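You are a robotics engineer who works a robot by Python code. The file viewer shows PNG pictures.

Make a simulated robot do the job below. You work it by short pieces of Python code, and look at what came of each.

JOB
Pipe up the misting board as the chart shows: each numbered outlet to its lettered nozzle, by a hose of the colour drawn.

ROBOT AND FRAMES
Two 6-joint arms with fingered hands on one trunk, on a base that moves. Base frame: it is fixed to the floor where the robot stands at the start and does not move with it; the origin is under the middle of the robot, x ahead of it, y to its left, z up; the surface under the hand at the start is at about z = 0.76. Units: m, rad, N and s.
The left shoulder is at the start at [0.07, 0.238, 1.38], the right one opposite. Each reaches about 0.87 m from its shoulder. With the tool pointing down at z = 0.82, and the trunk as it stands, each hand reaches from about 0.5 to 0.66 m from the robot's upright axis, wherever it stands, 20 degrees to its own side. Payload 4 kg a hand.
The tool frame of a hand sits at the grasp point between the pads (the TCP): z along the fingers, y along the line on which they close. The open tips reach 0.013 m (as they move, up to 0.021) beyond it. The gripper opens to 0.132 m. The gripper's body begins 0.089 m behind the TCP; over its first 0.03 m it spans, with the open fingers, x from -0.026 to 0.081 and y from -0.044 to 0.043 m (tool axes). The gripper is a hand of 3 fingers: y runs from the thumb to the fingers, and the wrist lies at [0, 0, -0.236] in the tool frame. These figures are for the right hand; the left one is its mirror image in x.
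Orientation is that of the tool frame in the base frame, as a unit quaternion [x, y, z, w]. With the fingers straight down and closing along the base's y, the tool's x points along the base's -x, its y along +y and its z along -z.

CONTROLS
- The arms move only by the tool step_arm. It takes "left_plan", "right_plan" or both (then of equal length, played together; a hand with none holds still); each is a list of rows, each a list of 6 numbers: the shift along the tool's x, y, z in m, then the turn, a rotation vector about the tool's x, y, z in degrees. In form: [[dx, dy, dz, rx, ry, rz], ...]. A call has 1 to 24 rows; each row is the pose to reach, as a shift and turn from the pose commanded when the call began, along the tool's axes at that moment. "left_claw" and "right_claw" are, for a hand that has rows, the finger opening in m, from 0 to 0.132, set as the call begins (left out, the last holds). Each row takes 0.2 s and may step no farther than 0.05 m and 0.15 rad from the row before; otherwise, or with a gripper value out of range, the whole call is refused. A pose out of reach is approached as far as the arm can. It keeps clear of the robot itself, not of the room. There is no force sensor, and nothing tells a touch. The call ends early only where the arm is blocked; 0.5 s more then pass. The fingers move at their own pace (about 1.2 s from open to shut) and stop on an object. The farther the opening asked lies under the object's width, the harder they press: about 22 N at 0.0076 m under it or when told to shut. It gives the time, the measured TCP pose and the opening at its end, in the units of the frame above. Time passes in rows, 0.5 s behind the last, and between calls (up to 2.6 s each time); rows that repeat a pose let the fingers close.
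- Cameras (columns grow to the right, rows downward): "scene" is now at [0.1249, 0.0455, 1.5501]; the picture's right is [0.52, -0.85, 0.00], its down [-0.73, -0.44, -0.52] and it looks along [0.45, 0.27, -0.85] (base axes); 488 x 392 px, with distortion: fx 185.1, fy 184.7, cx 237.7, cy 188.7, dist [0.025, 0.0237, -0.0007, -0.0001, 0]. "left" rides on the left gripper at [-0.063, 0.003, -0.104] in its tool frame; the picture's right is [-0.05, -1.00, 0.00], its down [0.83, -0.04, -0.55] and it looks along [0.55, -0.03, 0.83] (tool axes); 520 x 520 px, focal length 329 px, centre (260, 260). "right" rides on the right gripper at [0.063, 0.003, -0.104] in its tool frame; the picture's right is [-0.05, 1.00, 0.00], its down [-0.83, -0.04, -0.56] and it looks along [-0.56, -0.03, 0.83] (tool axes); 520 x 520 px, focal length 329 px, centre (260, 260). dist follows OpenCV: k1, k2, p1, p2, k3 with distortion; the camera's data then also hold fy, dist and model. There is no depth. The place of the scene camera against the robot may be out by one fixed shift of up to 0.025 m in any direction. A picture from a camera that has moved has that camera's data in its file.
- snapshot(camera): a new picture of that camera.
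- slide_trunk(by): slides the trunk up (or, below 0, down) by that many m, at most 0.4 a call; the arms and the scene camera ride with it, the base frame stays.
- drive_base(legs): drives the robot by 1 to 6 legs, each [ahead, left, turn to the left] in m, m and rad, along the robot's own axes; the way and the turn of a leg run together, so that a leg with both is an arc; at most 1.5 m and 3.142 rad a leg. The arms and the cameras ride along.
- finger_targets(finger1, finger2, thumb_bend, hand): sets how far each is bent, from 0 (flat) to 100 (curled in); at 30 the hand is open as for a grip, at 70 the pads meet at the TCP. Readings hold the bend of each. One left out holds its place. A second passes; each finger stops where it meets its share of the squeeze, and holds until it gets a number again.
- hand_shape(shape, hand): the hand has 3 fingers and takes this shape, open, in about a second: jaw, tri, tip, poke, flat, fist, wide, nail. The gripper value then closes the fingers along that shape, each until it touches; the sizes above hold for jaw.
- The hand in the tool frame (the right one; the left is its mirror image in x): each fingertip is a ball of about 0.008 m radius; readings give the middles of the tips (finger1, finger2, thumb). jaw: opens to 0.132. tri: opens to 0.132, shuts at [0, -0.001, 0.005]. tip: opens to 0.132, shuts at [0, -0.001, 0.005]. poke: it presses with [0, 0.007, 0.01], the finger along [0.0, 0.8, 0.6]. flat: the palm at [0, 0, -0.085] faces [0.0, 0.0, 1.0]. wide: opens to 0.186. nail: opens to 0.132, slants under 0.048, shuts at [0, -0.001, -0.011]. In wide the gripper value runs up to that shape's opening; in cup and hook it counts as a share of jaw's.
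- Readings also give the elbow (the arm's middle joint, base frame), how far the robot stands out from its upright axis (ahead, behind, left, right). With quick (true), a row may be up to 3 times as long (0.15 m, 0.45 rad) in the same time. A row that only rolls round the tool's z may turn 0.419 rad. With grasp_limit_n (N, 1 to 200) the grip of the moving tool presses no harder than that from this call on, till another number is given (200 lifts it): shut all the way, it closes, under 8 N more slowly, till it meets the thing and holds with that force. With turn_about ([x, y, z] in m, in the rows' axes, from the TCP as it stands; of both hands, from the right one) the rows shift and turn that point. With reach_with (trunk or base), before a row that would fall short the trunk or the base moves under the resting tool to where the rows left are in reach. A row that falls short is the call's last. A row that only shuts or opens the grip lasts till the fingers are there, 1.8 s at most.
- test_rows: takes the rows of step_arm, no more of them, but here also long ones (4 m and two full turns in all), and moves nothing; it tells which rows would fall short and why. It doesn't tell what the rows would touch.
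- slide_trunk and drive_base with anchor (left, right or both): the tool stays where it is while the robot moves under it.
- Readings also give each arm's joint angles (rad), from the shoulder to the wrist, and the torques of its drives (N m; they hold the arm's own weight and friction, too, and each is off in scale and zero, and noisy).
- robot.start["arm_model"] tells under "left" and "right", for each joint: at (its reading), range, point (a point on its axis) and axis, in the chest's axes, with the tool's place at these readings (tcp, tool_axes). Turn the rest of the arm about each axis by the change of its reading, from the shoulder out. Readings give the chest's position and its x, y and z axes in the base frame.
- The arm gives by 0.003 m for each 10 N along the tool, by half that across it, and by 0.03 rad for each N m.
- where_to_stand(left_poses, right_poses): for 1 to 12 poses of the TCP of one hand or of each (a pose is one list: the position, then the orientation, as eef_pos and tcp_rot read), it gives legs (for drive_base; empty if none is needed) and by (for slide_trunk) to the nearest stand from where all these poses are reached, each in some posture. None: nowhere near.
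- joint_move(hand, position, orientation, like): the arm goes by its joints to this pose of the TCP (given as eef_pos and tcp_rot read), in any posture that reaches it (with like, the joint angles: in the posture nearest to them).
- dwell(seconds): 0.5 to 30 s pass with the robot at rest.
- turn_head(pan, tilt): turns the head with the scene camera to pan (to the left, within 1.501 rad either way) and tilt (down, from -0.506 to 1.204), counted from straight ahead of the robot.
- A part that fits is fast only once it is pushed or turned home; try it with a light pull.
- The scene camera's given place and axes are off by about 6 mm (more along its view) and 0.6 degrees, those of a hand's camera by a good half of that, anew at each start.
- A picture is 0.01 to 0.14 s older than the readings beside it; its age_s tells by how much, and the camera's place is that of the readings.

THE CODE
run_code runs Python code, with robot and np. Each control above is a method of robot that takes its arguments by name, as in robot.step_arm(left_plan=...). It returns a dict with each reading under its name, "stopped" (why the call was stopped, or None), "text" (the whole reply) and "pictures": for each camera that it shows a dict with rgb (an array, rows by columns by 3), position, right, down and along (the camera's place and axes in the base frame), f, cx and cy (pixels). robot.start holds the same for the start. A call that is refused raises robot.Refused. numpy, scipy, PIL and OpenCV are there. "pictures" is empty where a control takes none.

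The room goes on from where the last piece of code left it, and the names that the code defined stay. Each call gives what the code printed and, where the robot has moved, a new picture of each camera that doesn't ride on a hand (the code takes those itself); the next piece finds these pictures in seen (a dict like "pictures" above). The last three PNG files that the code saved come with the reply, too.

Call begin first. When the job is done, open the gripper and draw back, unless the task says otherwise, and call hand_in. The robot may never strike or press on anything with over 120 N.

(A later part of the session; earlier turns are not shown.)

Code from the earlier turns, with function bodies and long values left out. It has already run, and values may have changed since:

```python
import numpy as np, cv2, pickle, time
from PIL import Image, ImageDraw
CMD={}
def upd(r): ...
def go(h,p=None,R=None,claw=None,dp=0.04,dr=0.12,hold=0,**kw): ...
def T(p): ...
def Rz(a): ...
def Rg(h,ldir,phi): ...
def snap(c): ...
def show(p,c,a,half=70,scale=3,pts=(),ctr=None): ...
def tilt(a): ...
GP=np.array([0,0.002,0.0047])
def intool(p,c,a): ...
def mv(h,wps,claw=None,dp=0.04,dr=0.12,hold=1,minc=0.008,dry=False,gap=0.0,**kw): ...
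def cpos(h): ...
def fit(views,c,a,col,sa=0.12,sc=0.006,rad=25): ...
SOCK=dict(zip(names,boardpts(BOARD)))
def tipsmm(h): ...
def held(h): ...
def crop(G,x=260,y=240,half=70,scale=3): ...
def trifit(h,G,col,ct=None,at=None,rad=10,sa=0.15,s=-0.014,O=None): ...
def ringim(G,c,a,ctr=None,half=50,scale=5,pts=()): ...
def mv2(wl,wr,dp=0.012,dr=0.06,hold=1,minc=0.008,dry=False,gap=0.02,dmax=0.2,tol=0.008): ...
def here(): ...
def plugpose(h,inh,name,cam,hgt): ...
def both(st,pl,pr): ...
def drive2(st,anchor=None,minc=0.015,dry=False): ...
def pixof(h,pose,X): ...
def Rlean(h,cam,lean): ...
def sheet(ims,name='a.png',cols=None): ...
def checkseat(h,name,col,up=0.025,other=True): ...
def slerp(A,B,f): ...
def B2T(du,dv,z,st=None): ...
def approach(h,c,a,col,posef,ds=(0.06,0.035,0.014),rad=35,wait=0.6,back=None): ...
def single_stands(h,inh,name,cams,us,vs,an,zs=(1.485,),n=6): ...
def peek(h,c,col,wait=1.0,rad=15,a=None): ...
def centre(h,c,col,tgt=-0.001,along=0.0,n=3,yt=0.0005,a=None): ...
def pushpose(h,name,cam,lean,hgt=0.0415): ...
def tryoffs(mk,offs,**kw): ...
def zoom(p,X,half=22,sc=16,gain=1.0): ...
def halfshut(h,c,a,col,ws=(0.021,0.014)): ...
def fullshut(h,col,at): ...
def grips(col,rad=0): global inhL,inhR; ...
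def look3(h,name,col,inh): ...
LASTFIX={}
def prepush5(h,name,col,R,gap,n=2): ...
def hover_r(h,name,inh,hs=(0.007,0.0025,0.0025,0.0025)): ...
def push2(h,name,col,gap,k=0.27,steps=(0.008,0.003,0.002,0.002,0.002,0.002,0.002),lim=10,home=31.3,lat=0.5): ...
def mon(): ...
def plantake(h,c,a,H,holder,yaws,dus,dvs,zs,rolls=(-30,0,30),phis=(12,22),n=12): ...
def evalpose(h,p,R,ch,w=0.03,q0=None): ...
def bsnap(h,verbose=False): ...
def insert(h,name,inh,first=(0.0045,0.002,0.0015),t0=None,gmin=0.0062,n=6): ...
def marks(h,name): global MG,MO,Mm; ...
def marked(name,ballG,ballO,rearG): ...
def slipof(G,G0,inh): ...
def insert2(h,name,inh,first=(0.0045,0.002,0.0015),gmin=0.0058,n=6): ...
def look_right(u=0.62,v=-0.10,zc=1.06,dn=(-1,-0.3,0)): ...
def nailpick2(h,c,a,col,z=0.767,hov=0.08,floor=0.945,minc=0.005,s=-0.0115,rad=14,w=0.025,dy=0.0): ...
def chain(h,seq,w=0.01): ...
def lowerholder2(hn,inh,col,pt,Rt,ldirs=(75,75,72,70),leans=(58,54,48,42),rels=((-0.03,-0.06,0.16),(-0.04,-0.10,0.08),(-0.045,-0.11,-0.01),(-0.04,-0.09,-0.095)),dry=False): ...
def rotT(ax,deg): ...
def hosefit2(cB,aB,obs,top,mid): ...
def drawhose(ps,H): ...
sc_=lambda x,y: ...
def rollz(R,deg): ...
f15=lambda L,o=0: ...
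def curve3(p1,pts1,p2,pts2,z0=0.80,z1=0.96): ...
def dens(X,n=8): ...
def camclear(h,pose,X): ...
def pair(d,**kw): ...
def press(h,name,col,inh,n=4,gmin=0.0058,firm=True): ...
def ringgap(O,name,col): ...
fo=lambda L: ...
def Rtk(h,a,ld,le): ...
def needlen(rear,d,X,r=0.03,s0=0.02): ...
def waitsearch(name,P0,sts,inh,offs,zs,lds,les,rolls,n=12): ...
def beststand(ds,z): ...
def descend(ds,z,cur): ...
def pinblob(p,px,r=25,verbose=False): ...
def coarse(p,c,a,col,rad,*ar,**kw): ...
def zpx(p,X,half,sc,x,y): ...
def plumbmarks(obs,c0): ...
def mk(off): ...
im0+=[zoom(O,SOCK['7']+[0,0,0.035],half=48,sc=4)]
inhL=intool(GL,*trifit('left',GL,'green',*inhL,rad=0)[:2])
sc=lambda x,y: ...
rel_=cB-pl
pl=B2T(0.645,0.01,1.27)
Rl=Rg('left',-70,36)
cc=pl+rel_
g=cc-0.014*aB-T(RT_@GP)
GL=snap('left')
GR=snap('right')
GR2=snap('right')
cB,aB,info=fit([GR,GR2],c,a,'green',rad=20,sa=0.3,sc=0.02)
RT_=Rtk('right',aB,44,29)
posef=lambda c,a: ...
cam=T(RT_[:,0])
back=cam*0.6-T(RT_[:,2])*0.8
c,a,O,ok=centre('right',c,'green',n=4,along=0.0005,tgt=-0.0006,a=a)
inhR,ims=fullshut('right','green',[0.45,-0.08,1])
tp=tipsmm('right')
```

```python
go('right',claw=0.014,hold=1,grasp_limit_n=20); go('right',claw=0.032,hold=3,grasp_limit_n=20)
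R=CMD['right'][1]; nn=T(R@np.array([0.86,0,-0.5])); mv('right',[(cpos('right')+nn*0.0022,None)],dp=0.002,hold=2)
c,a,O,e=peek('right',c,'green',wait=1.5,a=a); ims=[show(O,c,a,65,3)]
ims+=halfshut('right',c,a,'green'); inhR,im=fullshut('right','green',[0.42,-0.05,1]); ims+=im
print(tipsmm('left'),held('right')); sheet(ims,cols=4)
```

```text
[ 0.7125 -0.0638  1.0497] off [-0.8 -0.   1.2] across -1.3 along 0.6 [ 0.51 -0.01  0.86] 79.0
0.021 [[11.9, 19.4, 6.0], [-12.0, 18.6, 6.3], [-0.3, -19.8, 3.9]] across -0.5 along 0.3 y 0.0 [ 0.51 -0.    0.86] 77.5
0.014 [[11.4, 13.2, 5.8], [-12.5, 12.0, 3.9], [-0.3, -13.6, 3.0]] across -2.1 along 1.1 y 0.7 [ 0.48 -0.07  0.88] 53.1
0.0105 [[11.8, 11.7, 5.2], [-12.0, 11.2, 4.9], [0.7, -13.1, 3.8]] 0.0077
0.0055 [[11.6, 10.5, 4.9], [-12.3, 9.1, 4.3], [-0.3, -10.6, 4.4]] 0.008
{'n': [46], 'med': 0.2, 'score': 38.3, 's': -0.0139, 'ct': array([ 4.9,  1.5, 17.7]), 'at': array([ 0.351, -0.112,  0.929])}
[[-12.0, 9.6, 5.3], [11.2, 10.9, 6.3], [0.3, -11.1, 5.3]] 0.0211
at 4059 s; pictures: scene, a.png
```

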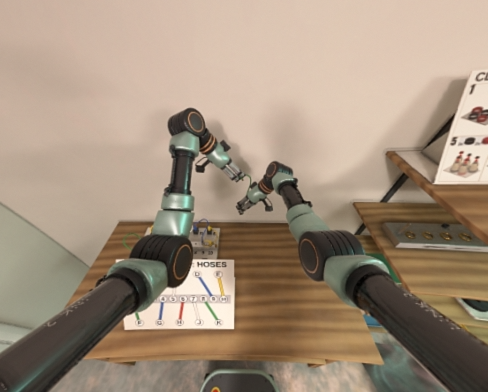

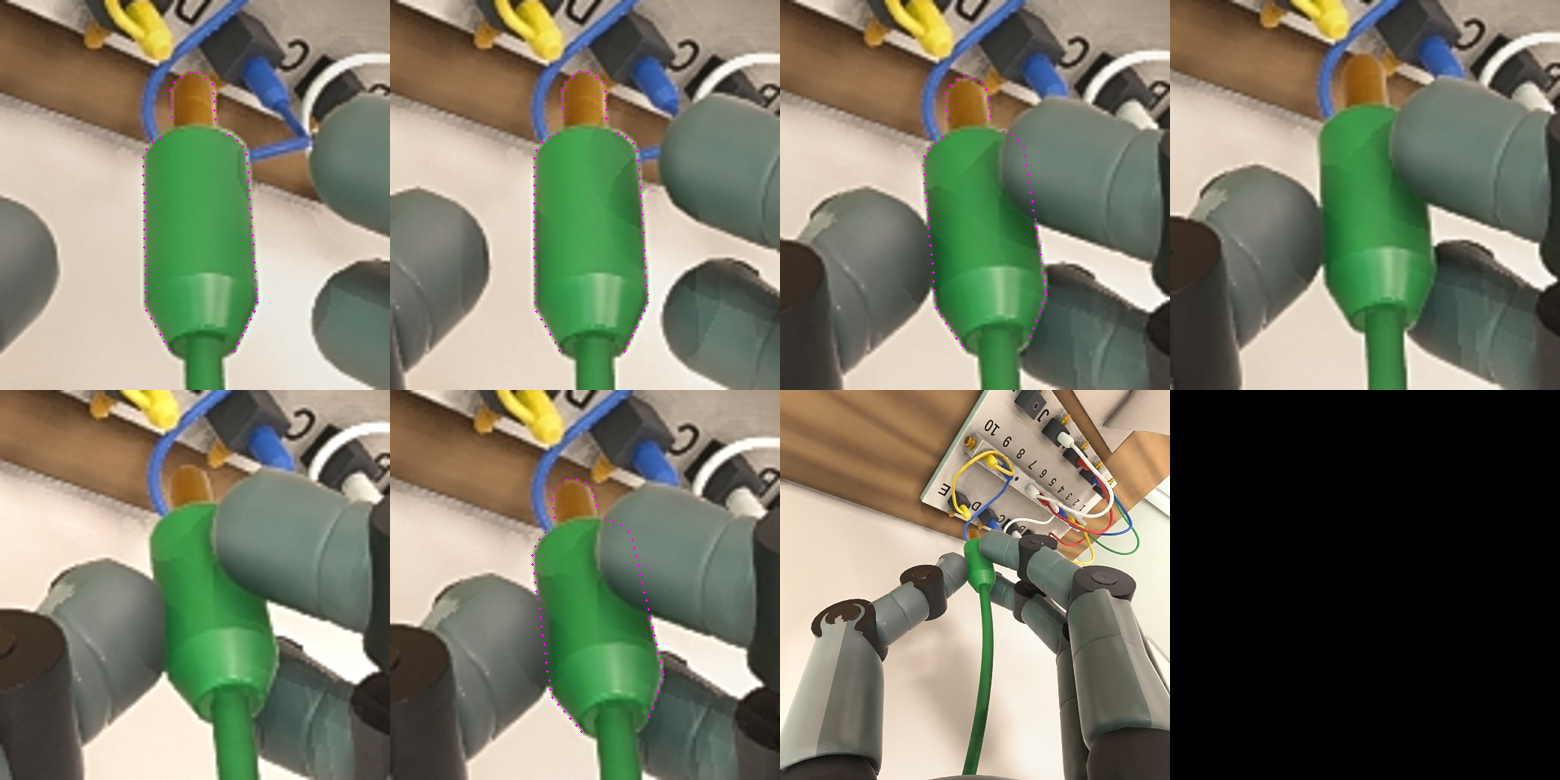

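```python
GL=snap('left'); c_,a_,info=trifit('left',GL,'green',*inhL,rad=0); inhL=intool(GL,c_,a_); print(info,cpos('left'),cpos('right'))
CAM_=116; PLg=plugpose('left',inhL,'K',CAM_,0.0); print((PLg[0]-0.236*T(PLg[1][:,2])).round(3))
o=waitsearch('K',PLg,[(0.125,-0.025,1.475,0),(0.14,-0.025,1.48,0)],inhR,[(0.03,-0.10),(0.05,-0.106),(0.03,-0.085),(0.05,-0.09),(0.015,-0.10)],(0.875,0.893),(80,88,100),(40,45,55),(25,45,65),n=14)
S9=single_stands('right',inhR,'8',(-82,-90),(0.15,0.18),(0.06,0.10,0.135),(30,38))
S9.sort(key=lambda s:-min(s[2],s[3]*5))
for s in S9[:8]: print(s[:6],s[6].round(2))
```

```text
{'n': [35], 'med': 0.23, 'score': 28.0, 's': -0.0161, 'ct': array([-4.5,  2.1, 19.9]), 'at': array([-0.283,  0.025,  0.959])} [ 0.7072 -0.0512  1.27  ] [ 0.718  -0.0687  1.0655]
[0.582 0.168 1.066]
55
(0.214, (0.125, -0.025, 1.475, 0), [0.666, 0.019, 0.875], (80, 45, 25), 0.12, 0.1, 0.069, [369.0, 134.0], 0.217)
(0.217, (0.125, -0.025, 1.475, 0), [0.646, 0.024, 0.875], (88, 45, 45), 0.13, 0.09, 0.054, [318.0, 141.0], 0.214)
(0.218, (0.14, -0.025, 1.48, 0), [0.666, 0.019, 0.875], (88, 40, 45), 0.12, 0.109, 0.068, [357.0, 128.0], 0.218)
(0.222, (0.125, -0.025, 1.475, 0), [0.666, 0.019, 0.875], (80, 45, 45), 0.12, 0.101, 0.067, [359.0, 94.0], 0.211)
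(0.224, (0.125, -0.025, 1.475, 0), [0.666, 0.003, 0.875], (80, 45, 25), 0.14, 0.105, 0.082, [374.0, 144.0], 0.232)
(0.224, (0.125, -0.025, 1.475, 0), [0.646, 0.024, 0.875], (88, 45, 65), 0.13, 0.085, 0.053, [310.0, 120.0], 0.211)
(0.225, (0.125, -0.025, 1.475, 0), [0.646, 0.009, 0.875], (88, 45, 45), 0.14, 0.096, 0.067, [328.0, 147.0], 0.227)
(0.225, (0.14, -0.025, 1.48, 0), [0.646, 0.009, 0.875], (88, 45, 45), 0.12, 0.096, 0.067, [328.0, 147.0], 0.227)
(0.226, (0.125, -0.025, 1.475, 0), [0.646, 0.024, 0.875], (80, 55, 45), 0.15, 0.087, 0.053, [309.0, 101.0], 0.206)
(0.226, (0.14, -0.025, 1.48, 0), [0.646, 0.024, 0.875], (80, 55, 45), 0.12, 0.087, 0.053, [309.0, 101.0], 0.206)
(0.226, (0.14, -0.025, 1.48, 0), [0.666, 0.019, 0.875], (88, 40, 65), 0.12, 0.097, 0.068, [345.0, 93.0], 0.213)
(0.227, (0.14, -0.025, 1.48, 0), [0.666, 0.003, 0.875], (88, 40, 45), 0.13, 0.112, 0.081, [366.0, 138.0], 0.232)
(0.23, (0.125, -0.025, 1.475, 0), [0.666, 0.019, 0.875], (80, 45, 65), 0.12, 0.089, 0.067, [333.0, 59.0], 0.206)
(0.231, (0.125, -0.025, 1.475, 0), [0.646, 0.009, 0.875], (88, 45, 65), 0.14, 0.09, 0.065, [323.0, 123.0], 0.223)
((0.18, 0.06, 1.485, 38), -90, 0.25, 0.051, 'chart', 0.93) [ 0.24  0.16  0.    0.93  0.58 -1.11 -2.75]
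((0.18, 0.1, 1.485, 38), -90, 0.23, 0.048, 'chart', 1.01) [ 0.16  0.23  0.    1.01  0.65 -1.13 -2.78]
((0.18, 0.135, 1.485, 38), -90, 0.2, 0.048, 'chart', 1.06) [ 0.1   0.29  0.    1.06  0.73 -1.14 -2.8 ]
((0.15, 0.06, 1.485, 38), -90, 0.18, 0.062, 'chart', 0.75) [ 0.36  0.18  0.    0.75  0.61 -1.08 -2.82]
((0.18, 0.06, 1.485, 30), -90, 0.16, 0.062, 'chart', 0.71) [ 0.4   0.04  0.    0.71  0.46 -1.08 -2.84]
((0.15, 0.1, 1.485, 38), -90, 0.16, 0.056, 'chart', 0.85) [ 0.27  0.25  0.    0.85  0.68 -1.11 -2.84]
((0.18, 0.1, 1.485, 30), -90, 0.14, 0.052, 'chart', 0.83) [ 0.31  0.1   0.    0.83  0.52 -1.13 -2.86]
((0.15, 0.135, 1.485, 38), -90, 0.14, 0.054, 'chart', 0.91) [ 0.21  0.31  0.    0.91  0.75 -1.12 -2.86]
at 4059 s; pictures: none, as the robot has not moved
```

```python
ST=(0.128,-0.028,1.475,0); PRw=(np.array([0.660,0.010,0.882]),Rg('right',85,45)@Rz(45)); both(ST,PLg,PRw); print(pixof('right',PRw,SOCK['K']+[0,0,0.012]))
sh=np.array([here()[0]-ST[0],here()[1]-ST[1],here()[2]-ST[2]]); pl0,pr0=cpos('left'),cpos('right'); Rl0,Rr0=CMD['left'][1],CMD['right'][1]
def mk(off):
    l=PLg[0]+sh+off; r=PRw[0]+sh+off; fs=[((0.3,0.55,0.3),0.2),((0.7,0.9,0.65),0.55),((1,1,1),1)]
    return [(pl0+(l-pl0)*np.array(f),slerp(Rl0,PLg[1],t)) for f,t in fs],[(pr0+(r-pr0)*np.array([t,t*0.6+0.4*(t==1),t]),slerp(Rr0,PRw[1],t)) for f,t in fs]
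wl,wr=tryoffs(mk,[(0.12,-0.01,0.21),(0.13,0.0,0.22),(0.14,-0.01,0.21),(0.11,0.0,0.19)],dmax=0.21); print(wl[-1][0],wr[-1][0]); ims=[]
for a_,b_ in zip(wl,wr):
    mv2([a_],[b_],dp=0.009,dr=0.05,hold=1,dmax=0.21); ims+=grips('green',rad=0)+[crop(snap('scene'),232,200,40,6.5)]
sheet([i.resize((460,460)) for i in ims],cols=3)
```

```text
(0.128, -0.028, 1.475, 0) True L ([0.18, -0.09, 0.0, 1.16, 0.17, -1.19, -2.73], 0.17, 0.017, 'chart') R ([0.54, -0.18, 0.0, 0.53, 0.72, -1.06, -2.55], 0.13, 0.102, 'chart') gap 0.074 d 0.118
(array([342., 114.]), 0.227)
left err 0.0000 margin 0.15 clear 0.113 chart q [ 0.55 -0.12  0.    1.3   0.14 -1.68 -2.61]
right err 0.0000 margin 0.21 clear 0.124 wall q [ 0.82 -0.17  0.    0.77  0.65 -1.44 -2.19]
gap 0.058 max dist 0.198 rows 23
[0.6708 0.0683 1.0603] [ 0.7142 -0.0326  1.1028]
left 24.0 [-4.2  1.8 20.3] [-0.259  0.013  0.966] -0.0164 [  9.6  10.9 -11.1]
right 32.5 [ 4.9  1.4 17.9] [ 0.346 -0.109  0.932] -0.0142 [ 10.5   9.7 -10.6]
left 22.3 [-3.8  1.5 20.9] [-0.226  0.019  0.974] -0.0168 [  9.6  10.9 -11.1]
right 39.3 [ 4.9  1.1 18.1] [ 0.342 -0.125  0.931] -0.0144 [ 10.5   9.7 -10.6]
left 23.6 [-4.3  1.7 20.1] [-0.268  0.012  0.963] -0.0162 [  9.6  10.9 -11.1]
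right 42.0 [ 5.   0.9 18.5] [ 0.34  -0.118  0.933] -0.0148 [ 11.2   9.7 -11.9]
at 4067 s; pictures: scene, a.png
```

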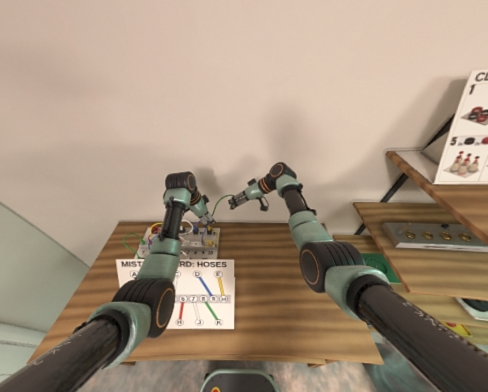

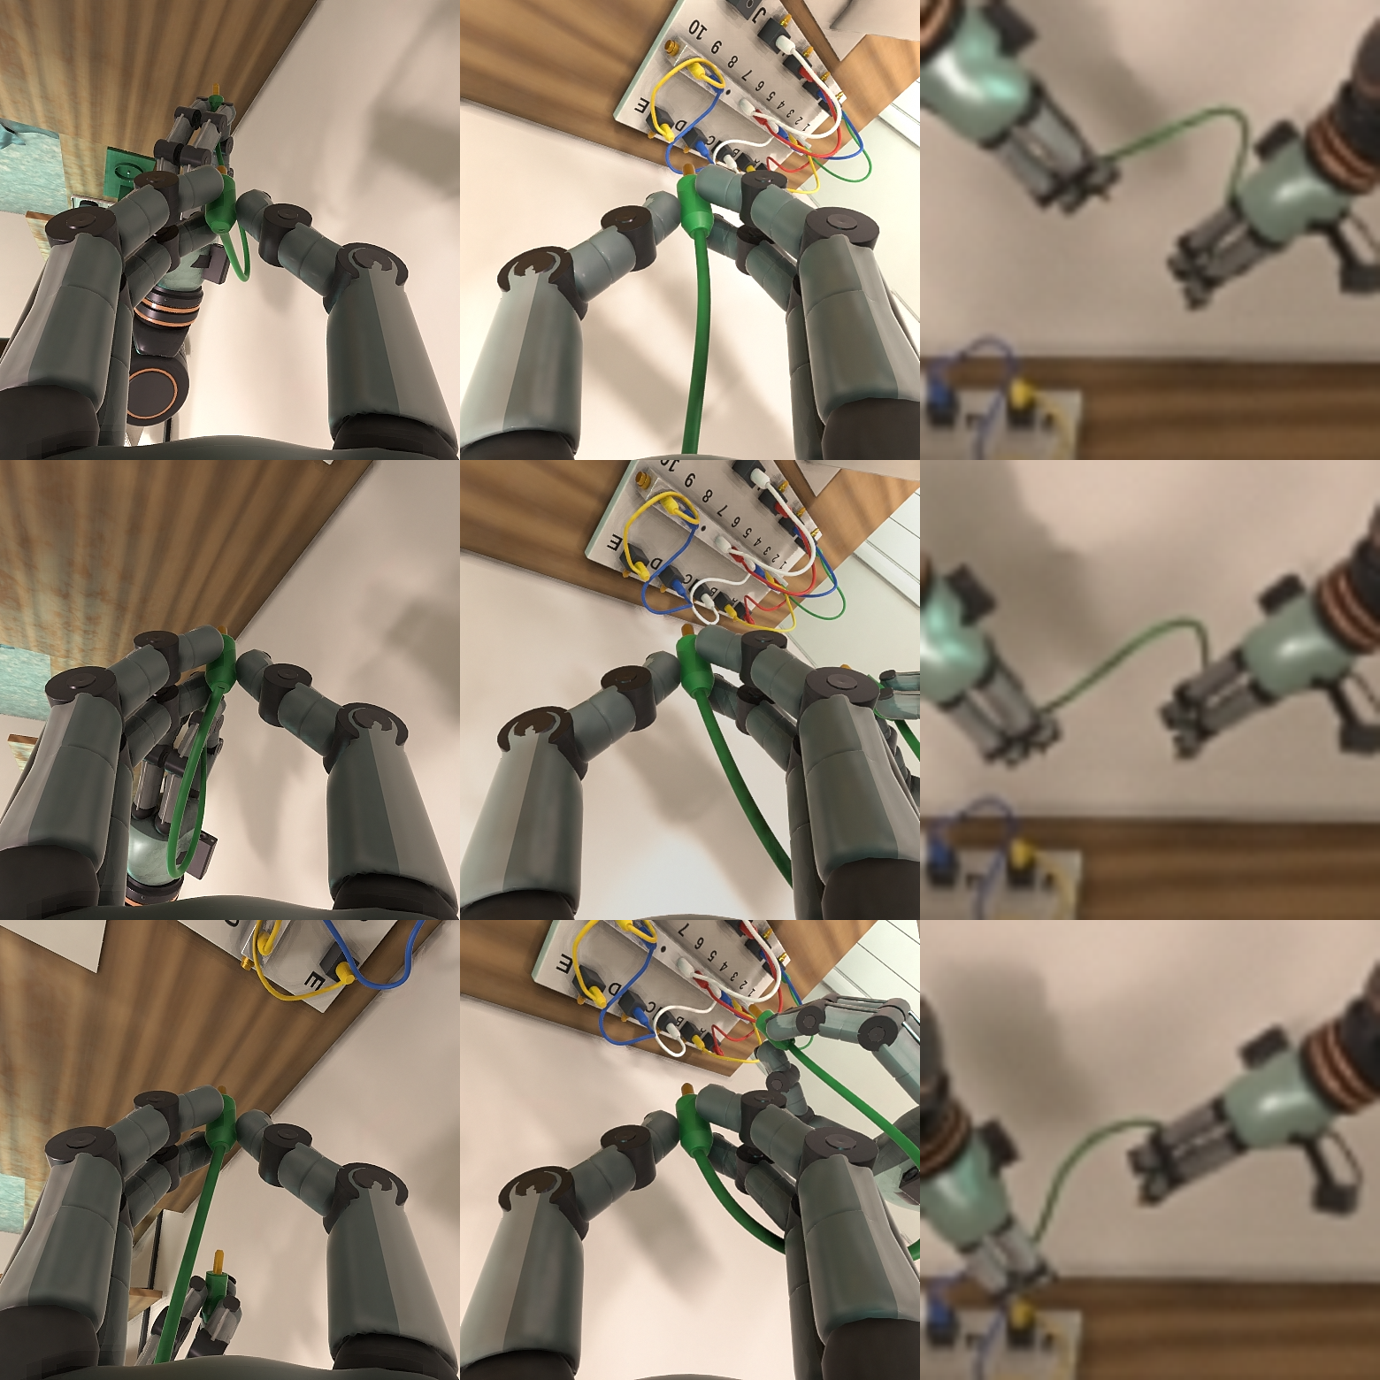

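```python
drive2((0.07,-0.03,1.485,0)); print(cpos('left'),cpos('right'))
PLg=plugpose('left',inhL,'K',CAM_,0.0); print(PLg[0],inhL)
cur=np.array([0.035,-0.012,0.16]); pair(cur,dp=0.012,dr=0.04,hold=0); drive2((0.10,-0.035,1.485,0),anchor='both')
cur=np.array([0.018,-0.012,0.09]); pair(cur,dp=0.012,dr=0.04,hold=0)
cur=descend([(0.011,-0.011,0.06),(0.006,-0.008,0.035)],1.478,cur)
TARGET='K'; LASTFIX.clear(); G=bsnap('left'); O=bsnap('right'); c,a,info=trifit('left',G,'green',*inhL,rad=0,O=O); print(info,a,G['holes'],O['holes'])
sheet([Image.fromarray(G['rgb']),Image.fromarray(O['rgb']),ringim(O,c,a,half=36,scale=7),ringim(G,c,a,half=52,scale=5)],cols=2); print(trifit('right',O,'green',*inhR,rad=0)[2])
```

```text
at [ 0.07  -0.03   1.486  0.344]
[0.676  0.1003 1.0617] [ 0.7205 -0.0039  1.1047]
[0.6165 0.1108 0.8396] (array([-0.0043,  0.0017,  0.0201]), array([-0.2675,  0.0121,  0.9635]))
at [ 0.1   -0.035  1.487  0.286]
stand [ 0.1   -0.035  1.478  0.286] 0.135
at [ 0.1   -0.035  1.48   0.286]
stand [ 0.112 -0.027  1.478  0.286] 0.129
at [ 0.112 -0.028  1.479  0.115]
{'n': [51, 34], 'med': 0.22, 'score': 67.4, 's': -0.0162, 'ct': array([-4.2,  1.7, 20.1]), 'at': array([-0.264,  0.012,  0.964])} [-0.0004 -0.0007 -1.    ] ['8', 'K'] ['8', 'K']
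{'n': [51], 'med': 0.39, 'score': 35.5, 's': -0.015, 'ct': array([ 4.8,  0.8, 18.8]), 'at': array([ 0.321, -0.133,  0.938])}
at 4079 s; pictures: scene, a.png
```

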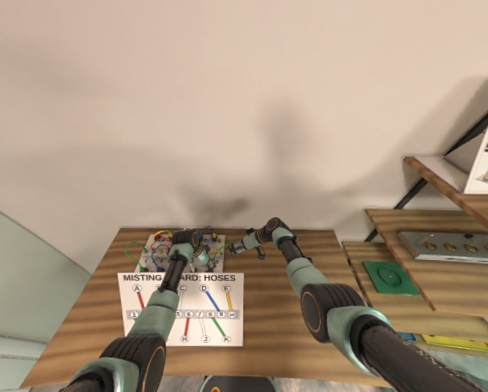

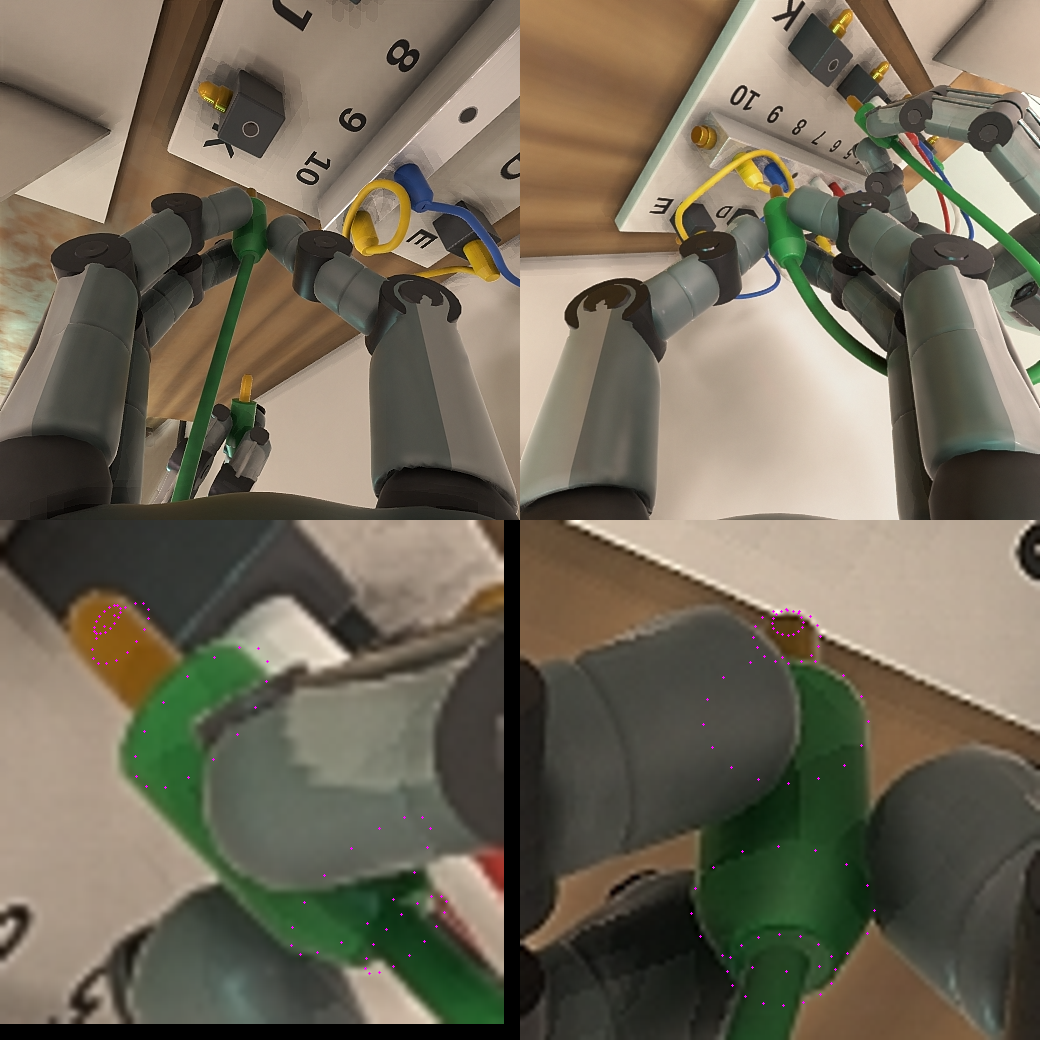

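```python
inhL=intool(G,c,a); PLg=plugpose('left',inhL,'K',CAM_,0.0); print((PLg[0]-0.236*T(PLg[1][:,2])).round(3))
cur=descend([(0.0,0.0,0.014)],1.474,cur); st=tuple(np.round(here(),3).tolist()); both(st,(PLg[0]-[0,0,0.012],PLg[1]),(cpos('right'),PRw[1])); both(st,pushpose('left','K',CAM_,-3,0.022),(cpos('right'),PRw[1]))
LASTFIX.clear(); c,a,inh2,ims,O,G=look3('left','K','green',inhL); print(G['holes'],O['holes']); sheet(ims+[Image.fromarray(G['rgb']),Image.fromarray(O['rgb'])],'b.png',cols=2); marks('left','K')
```

```text
[0.587 0.166 1.067]
stand [ 0.124 -0.02   1.474  0.115] 0.124
at [ 0.126 -0.021  1.473  0.516]
(0.126, -0.021, 1.473, 0.516) True L ([0.22, -0.11, 0.0, 1.07, 0.14, -1.17, -2.73], 0.15, 0.011, 'chart') R ([0.47, -0.17, 0.0, 0.71, 0.69, -1.14, -2.47], 0.12, 0.097, 'chart') gap 0.082 d 0.129
(0.126, -0.021, 1.473, 0.516) True L ([0.33, -0.19, 0.0, 0.95, -0.14, -1.26, -2.6], 0.08, 0.028, 'chart') R ([0.47, -0.17, 0.0, 0.71, 0.69, -1.14, -2.47], 0.12, 0.097, 'chart') gap 0.062 d 0.126
tip [-0.7 -2.6 12.7] tilt 1.3 [ 0.007 -0.021 -1.   ] inh [-4.   1.6 20.8] [-0.24  0.01  0.97] t-cmd [-1.  -2.  -0.7] 67.8 2 1
['8', 'K'] ['K']
at 4083 s; pictures: scene, b.png, a.png
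```

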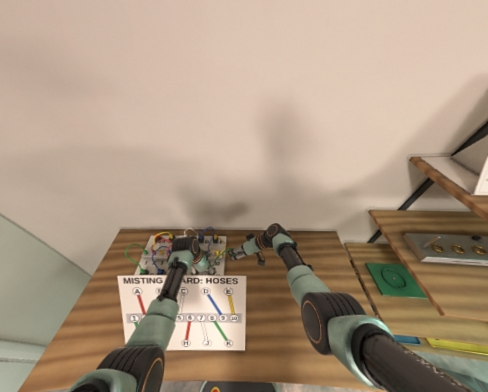

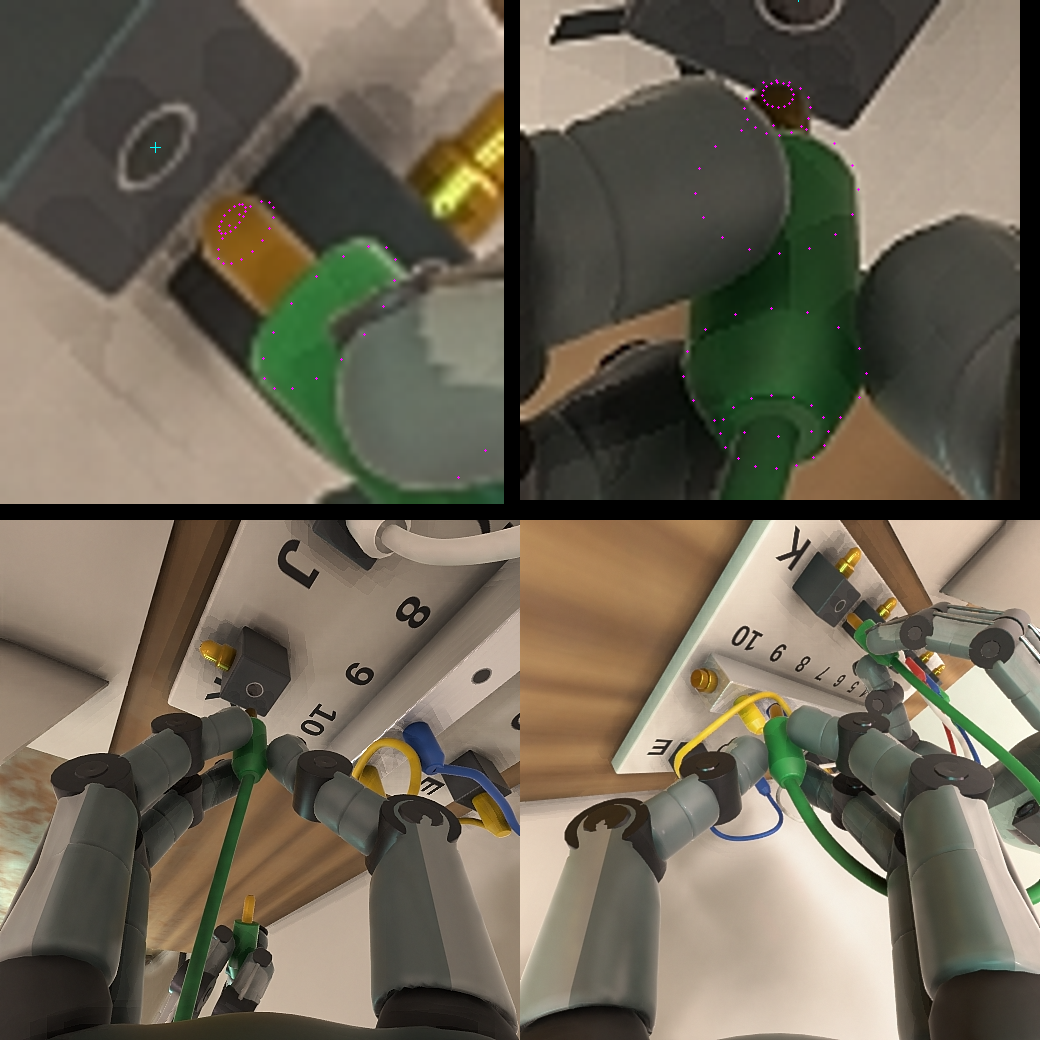

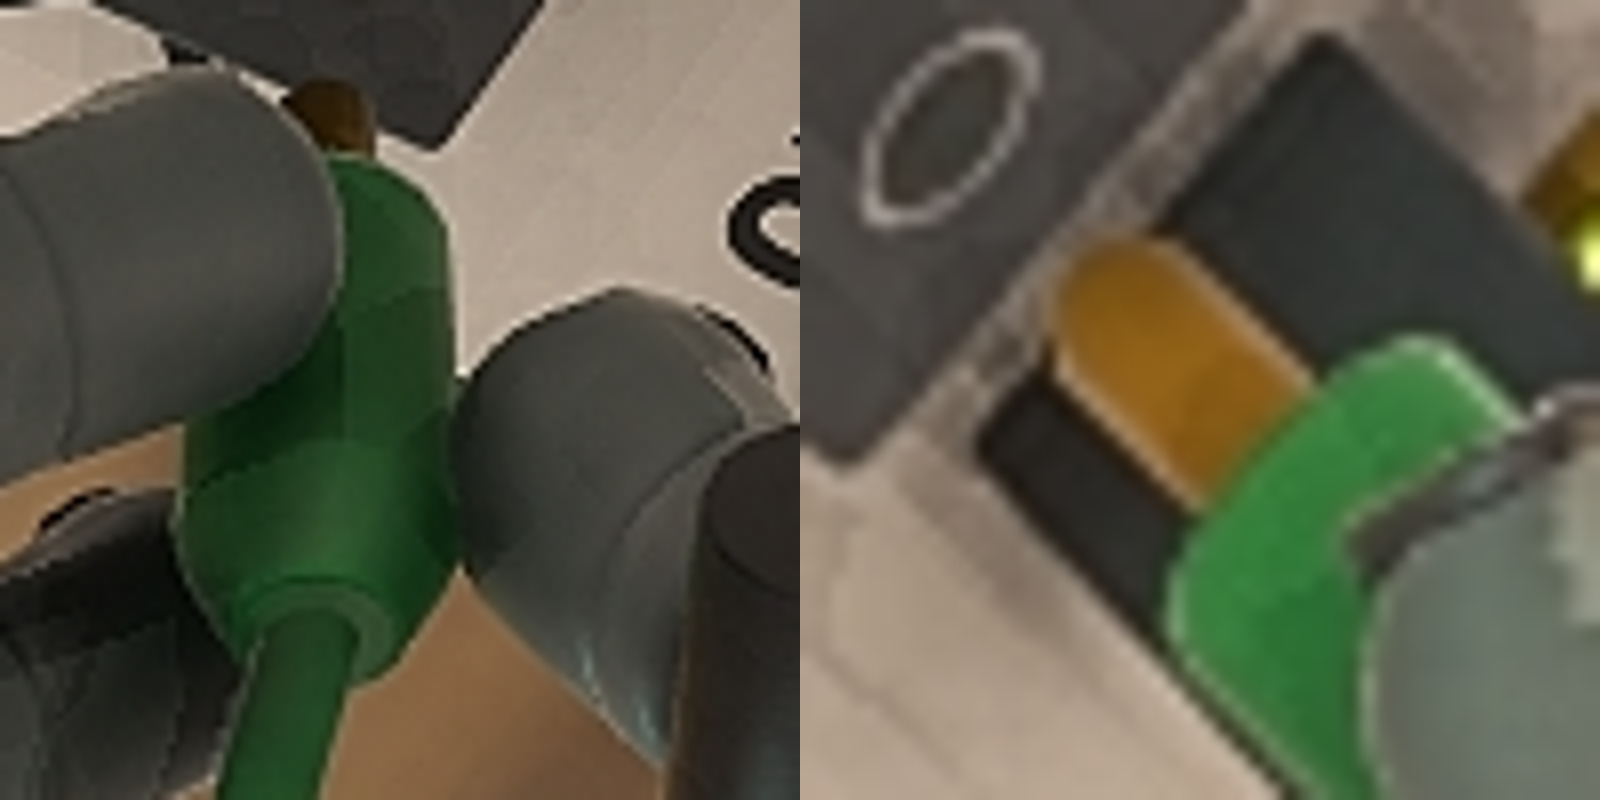

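```python
c,a,inhL=marked('K',(326,122),(1126,308),(315,636)); print(inh2)
s_=(st[0]-0.008,st[1]-0.016,st[2],0.3); both(s_,plugpose('left',inhL,'K',114,-0.010),(cpos('right'),PRw[1])); both(s_,pushpose('left','K',116,-3,0.03),(cpos('right'),PRw[1]))
drive2(s_,anchor='both'); CAM_=114
P0=plugpose('left',inhL,'K',CAM_,0.012); mv('left',[(cpos('left')+[0,0,0.001],P0[1])],dp=0.004,dr=0.03,hold=2,minc=0.003)
c,a,ims=hover_r('left','K',inhL,hs=(0.006,0.0025,0.0025,0.0025)); sheet(ims,'b.png'); marks('left','K')
```

```text
res [array([-0.3, -0.1]), array([-0.1,  0.2])]
tip [-0.3 -3.4 10.8] (np.float64(0.5), np.float64(118.0)) [-3.2  1.7 22.9] [-0.272  0.012  0.962]
(array([-0.004 ,  0.0016,  0.0208]), array([-0.2434,  0.0149,  0.9698]))
(0.118, -0.037000000000000005, 1.473, 0.3) True L ([0.24, -0.06, 0.0, 1.06, 0.2, -1.19, -2.78], 0.19, 0.014, 'chart') R ([0.55, -0.19, 0.0, 0.58, 0.7, -1.08, -2.49], 0.12, 0.097, 'chart') gap 0.084 d 0.129
(0.118, -0.037000000000000005, 1.473, 0.3) True L ([0.34, -0.15, 0.0, 0.97, -0.1, -1.29, -2.62], 0.11, 0.034, 'chart') R ([0.55, -0.19, 0.0, 0.58, 0.7, -1.08, -2.49], 0.12, 0.097, 'chart') gap 0.063 d 0.123
at [ 0.117 -0.036  1.474 -0.115]
tip [ 0.1 -0.3  5.1] 0.3 ['8', 'arc']
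tip [ 0.3 -0.7  2.9] 0.4 ['8', 'arc']
tip [0.1 0.9 3. ] 0.3 ['8', 'arc']
tip [-0.9  0.2  2. ] 0.3 ['8', 'arc']
at 4088 s; pictures: scene, b.png, a.png
```

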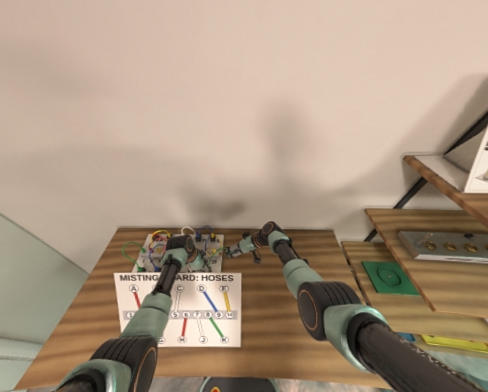

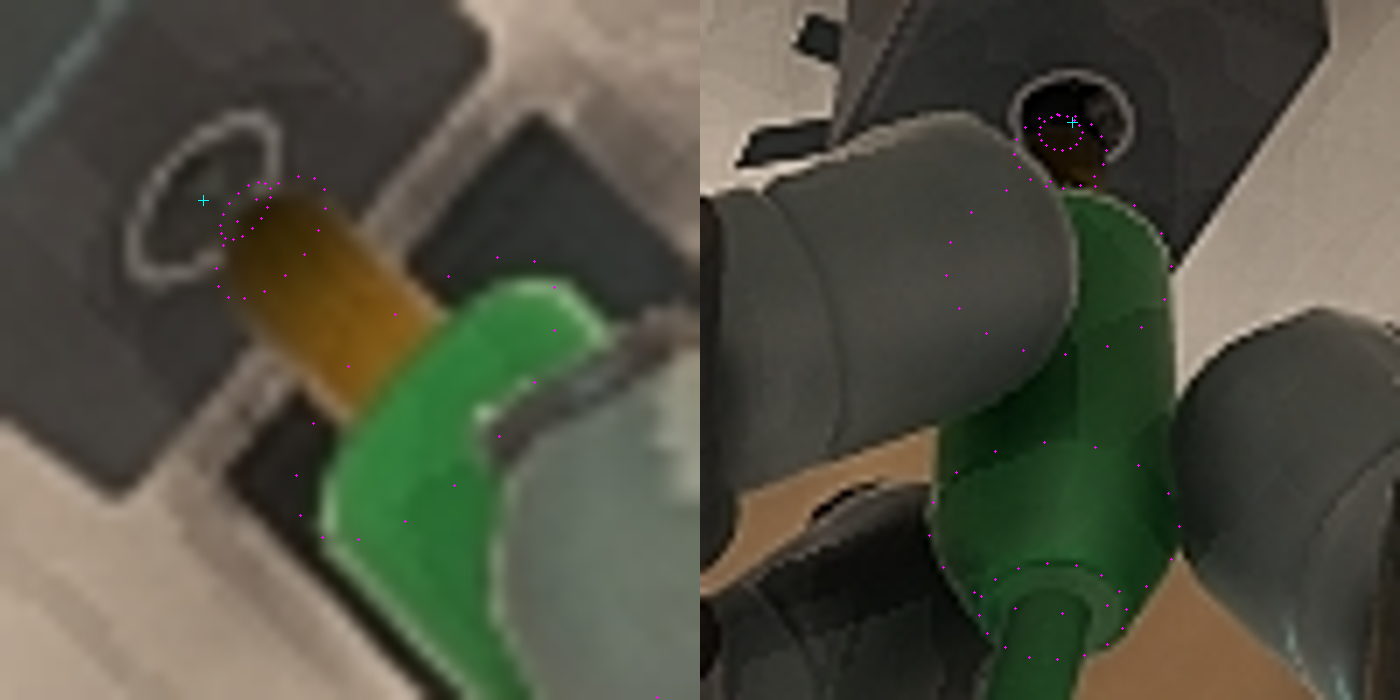

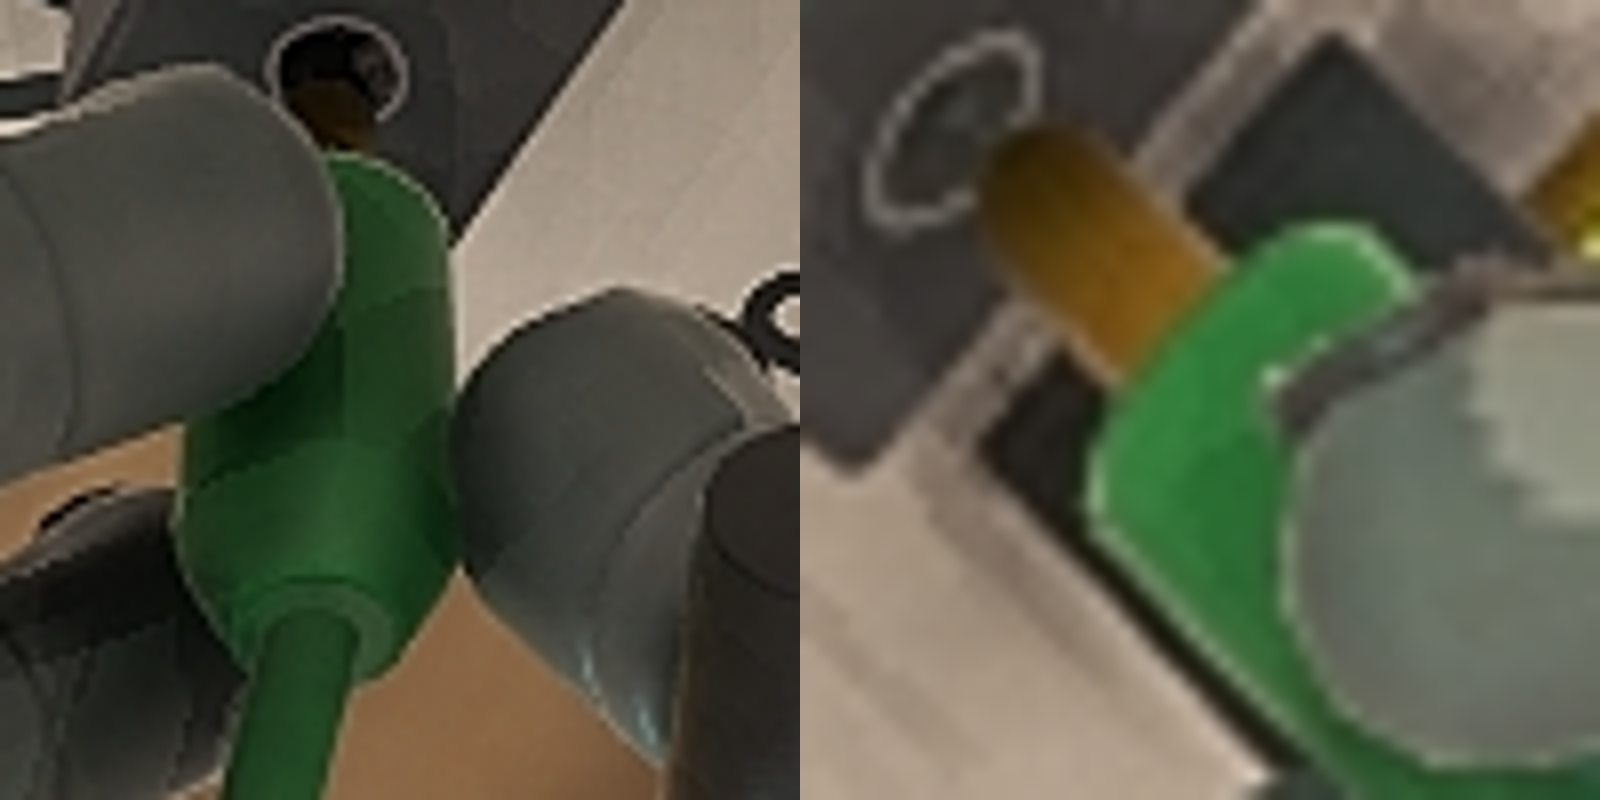

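```python
c,a,inh3=marked('K',(326,122),(1050,196),(315,636)); e=c+0.0138*a-SOCK['K']
if np.linalg.norm(e[:2])<0.0011:
    inhL=inh3; g,ims=insert2('left','K',inhL,gmin=0.0052); sheet(ims,cols=4)
```

```text
res [array([-0.1, -0. ]), array([-0. ,  0.1])]
tip [-0.9  0.4  2.2] (np.float64(0.3), np.float64(-93.0)) [-3.3  1.6 22.7] [-0.269  0.01   0.963]
gap 14.3 (0.77) rigid [ 0.2 -0.2 12.2] tq 6.25 [  9.6  10.9 -11.1] ['8', 'arc']
    slip 0.0 side 0.0 px (1.00) -> gap 12.2
gap 12.3 (0.75) rigid [-0.3  0.5 10.3] tq 5.34 [  9.6  10.9 -12.3] ['8', 'arc']
    slip 0.3 side 0.0 px (0.97) -> gap 10.7
gap 11.2 (0.73) rigid [-0.1  0.   9.4] tq 4.85 [  9.6  10.9 -12.3] ['8', 'arc']
    slip 0.8 side 0.0 px (0.97) -> gap 10.2
firm [[-12.6, 8.1, 4.8], [12.5, 10.2, 4.8], [0.5, -8.9, 4.1]]
gap 10.8 (0.72) rigid [-0.2 -0.1  7.9] tq 6.39 [  8.1  10.2 -10.1] ['8', 'arc']
    slip 1.0 side -2.7 px (0.96) -> gap 9.0
gap 10.0 (0.70) rigid [ 0.1 -0.3  6.8] tq 6.1 [  8.1  10.2 -10.1] ['8', 'arc']
    slip 1.4 side -2.7 px (0.97) -> gap 8.1
gap 7.8 (0.69) rigid [-0.6  0.2  5. ] tq 6.2 [  8.1  10.2 -10.1] ['8']
    slip 1.4 side -2.7 px (0.97) -> gap 6.4
gap 6.9 (0.67) rigid [-0.1  0.3  4. ] tq 4.96 [  8.1  10.2 -10.1] ['8']
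    slip 1.5 side -2.3 px (0.97) -> gap 5.5
gap 5.9 (0.63) rigid [0.4 0.4 2.5] tq 4.59 [  9.7  10.2 -10.1] ['8']
    slip 1.7 side -2.3 px (0.97) -> gap 4.2
at 4096 s; pictures: scene, a.png
```

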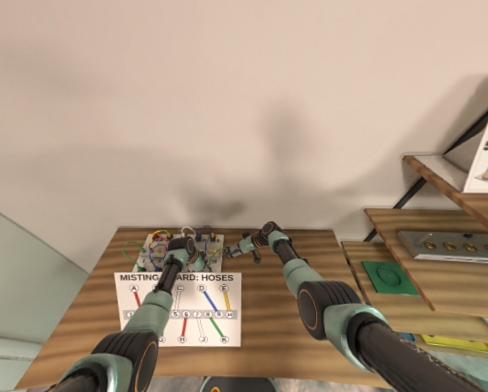

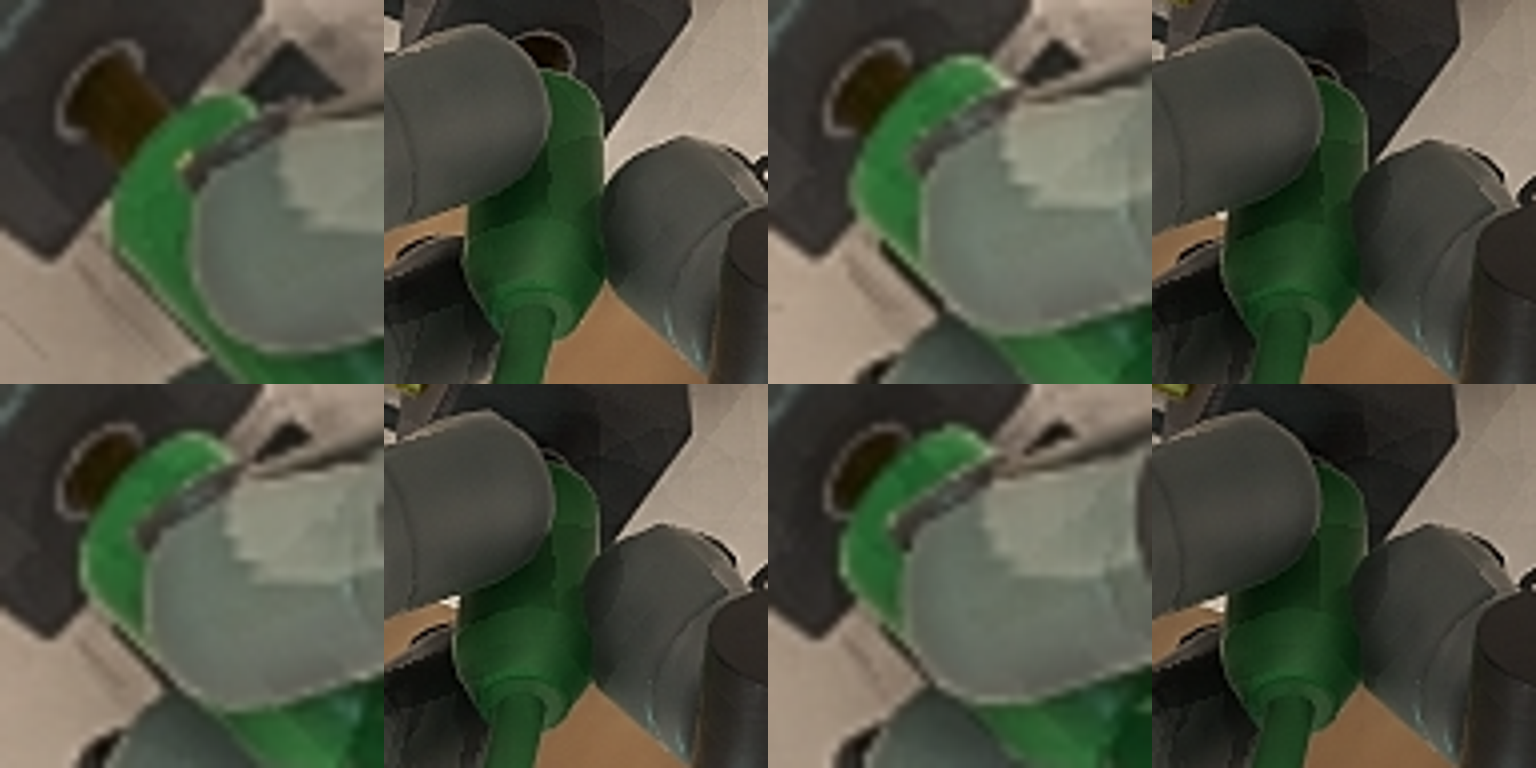

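```python
TARGET=None
mv('left',[(cpos('left')+[0,0,0.0012],None)],dp=0.002,hold=1,minc=0.003); go('left',claw=0.02,hold=2,grasp_limit_n=200)
mv('left',[(cpos('left')+[0,0,0.012],None)],dp=0.006,hold=1,minc=0.003)
im0=prepush5('left','K','green',Rlean('left',116,-3),0.005); O=bsnap('right'); im0+=[zoom(O,SOCK['K']+[0,0,0.025],half=39,sc=5)]; sheet(im0,'b.png')
tp=np.array(tipsmm('left'))
if tp[:2,1].max()<8.8 and tp[2,1]>-9.5:
    ims=push2('left','K','green',0.005,k=0.3,steps=(0.008,0.003,0.002,0.002,0.002,0.002,0.0015,0.0015),home=30.6); im,G,O=checkseat('left','K','green',up=0.012); sheet(ims+[i.resize((384,384)) for i in im],cols=4)
```

```text
left err 0.0000 margin 0.10 clear 0.023 chart armgap 0.063 q [ 0.33 -0.16  0.    1.02 -0.11 -1.32 -2.62]
Traceback (most recent call last):
  File "code744", line 4, in <module>
    im0=prepush5('left','K','green',Rlean('left',116,-3),0.005); O=bsnap('right'); im0+=[zoom(O,SOCK['K']+[0,0,0.025],half=39,sc=5)]; sheet(im0,'b.png')
  File "code460", line 10, in prepush5
    mv(h,[(np.r_[cpos(h)[:2],max(cpos(h)[2],tcp[2]-0.008)],None),(tcp,R)],dp=0.005,dr=0.05,hold=2,minc=0.003)
    ~~^^^^^^^^^^^^^^^^^^^^^^^^^^^^^^^^^^^^^^^^^^^^^^^^^^^^^^^^^^^^^^^^^^^^^^^^^^^^^^^^^^^^^^^^^^^^^^^^^^^^^^^
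Stop: plan refused
at 4100 s; pictures: scene
```

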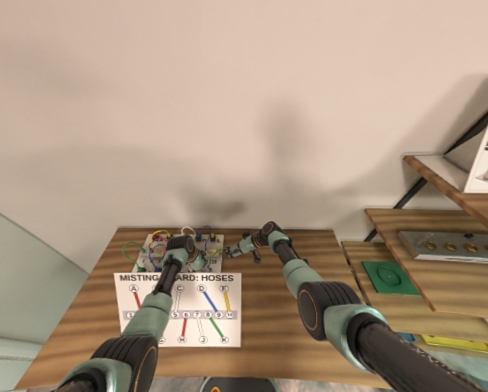

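```python
st=tuple(np.round(here(),3).tolist()); go('left',claw=0.03,hold=1); mv('left',[(cpos('left')+[0,0,0.005],None)],dp=0.006,hold=0,minc=0.003)
s_=(st[0],st[1]-0.011,st[2],st[3]); both(s_,pushpose('left','K',116,-3,0.04),(cpos('right'),PRw[1])); drive2(s_,anchor='both'); go('left',claw=0.022,hold=1)
im0=prepush5('left','K','green',Rlean('left',116,-3.5),0.005); O=bsnap('right'); im0+=[zoom(O,SOCK['K']+[0,0,0.025],half=39,sc=5)]; sheet(im0,'b.png')
tp=np.array(tipsmm('left'))
if tp[:2,1].max()<8.8 and tp[2,1]>-9.5:
    ims=push2('left','K','green',0.005,k=0.3,steps=(0.008,0.003,0.002,0.002,0.002,0.002,0.0015,0.0015),home=30.6); im,G,O=checkseat('left','K','green',up=0.012); sheet(ims+[i.resize((384,384)) for i in im],cols=4)
```

```text
(0.115, -0.045, 1.473, 0.057) True L ([0.33, -0.14, 0.0, 1.02, -0.09, -1.33, -2.63], 0.12, 0.041, 'chart') R ([0.58, -0.2, 0.0, 0.52, 0.7, -1.06, -2.5], 0.12, 0.097, 'chart') gap 0.066 d 0.121
at [ 0.117 -0.052  1.473  0.229]
off [ 1.8 -0.2 -1. ] 44.4
off [-0.8  0.2  0.9] 48.0
off [ 0.6 -0.2  0.2] 45.1
tips [[-11.6, 6.4, 3.7], [12.2, 7.7, 5.4], [0.1, -8.2, 3.1]]
 tool [-0.5  0.6 38.3] defl [0.4 0.4 2.2] dtq 1.7 [ 6.  7. -7.] gap 4.6 [29]
 tool [-1.4  0.  35. ] defl [ 0.2 -0.   1.9] dtq 1.2 [  5.   5. -10.] gap 5.8 [27]
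 tool [ 0.5  0.5 33.8] defl [2.  0.4 2.7] dtq 2.1 [ 5.  5. -6.] gap 4.8 [27]
 tool [-0.4  0.1 32.3] defl [1.9 0.1 3.2] dtq 3.4 [ 4.  7. -8.] gap 2.8 [25]
 tool [ 0.   0.6 29.6] defl [2.7 0.5 2.5] dtq 4.2 [ 3.  7. -8.] gap 1.2 [26]
 tool [-0.2 -0.8 28.3] defl [ 3.1 -0.7  3.2] dtq 3.6 [12.  5. -8.] gap 1.2 [25]
 tool [-1.   1.2 27.8] defl [2.7 0.9 4.2] dtq 5.0 [ 3. 11. -8.] gap 1.0 [24]
seat left [-0.4 -0.   0.1] [48]
seat right [-0.4  0.   1.1] [49]
at 4119 s; pictures: scene, b.png, a.png
```

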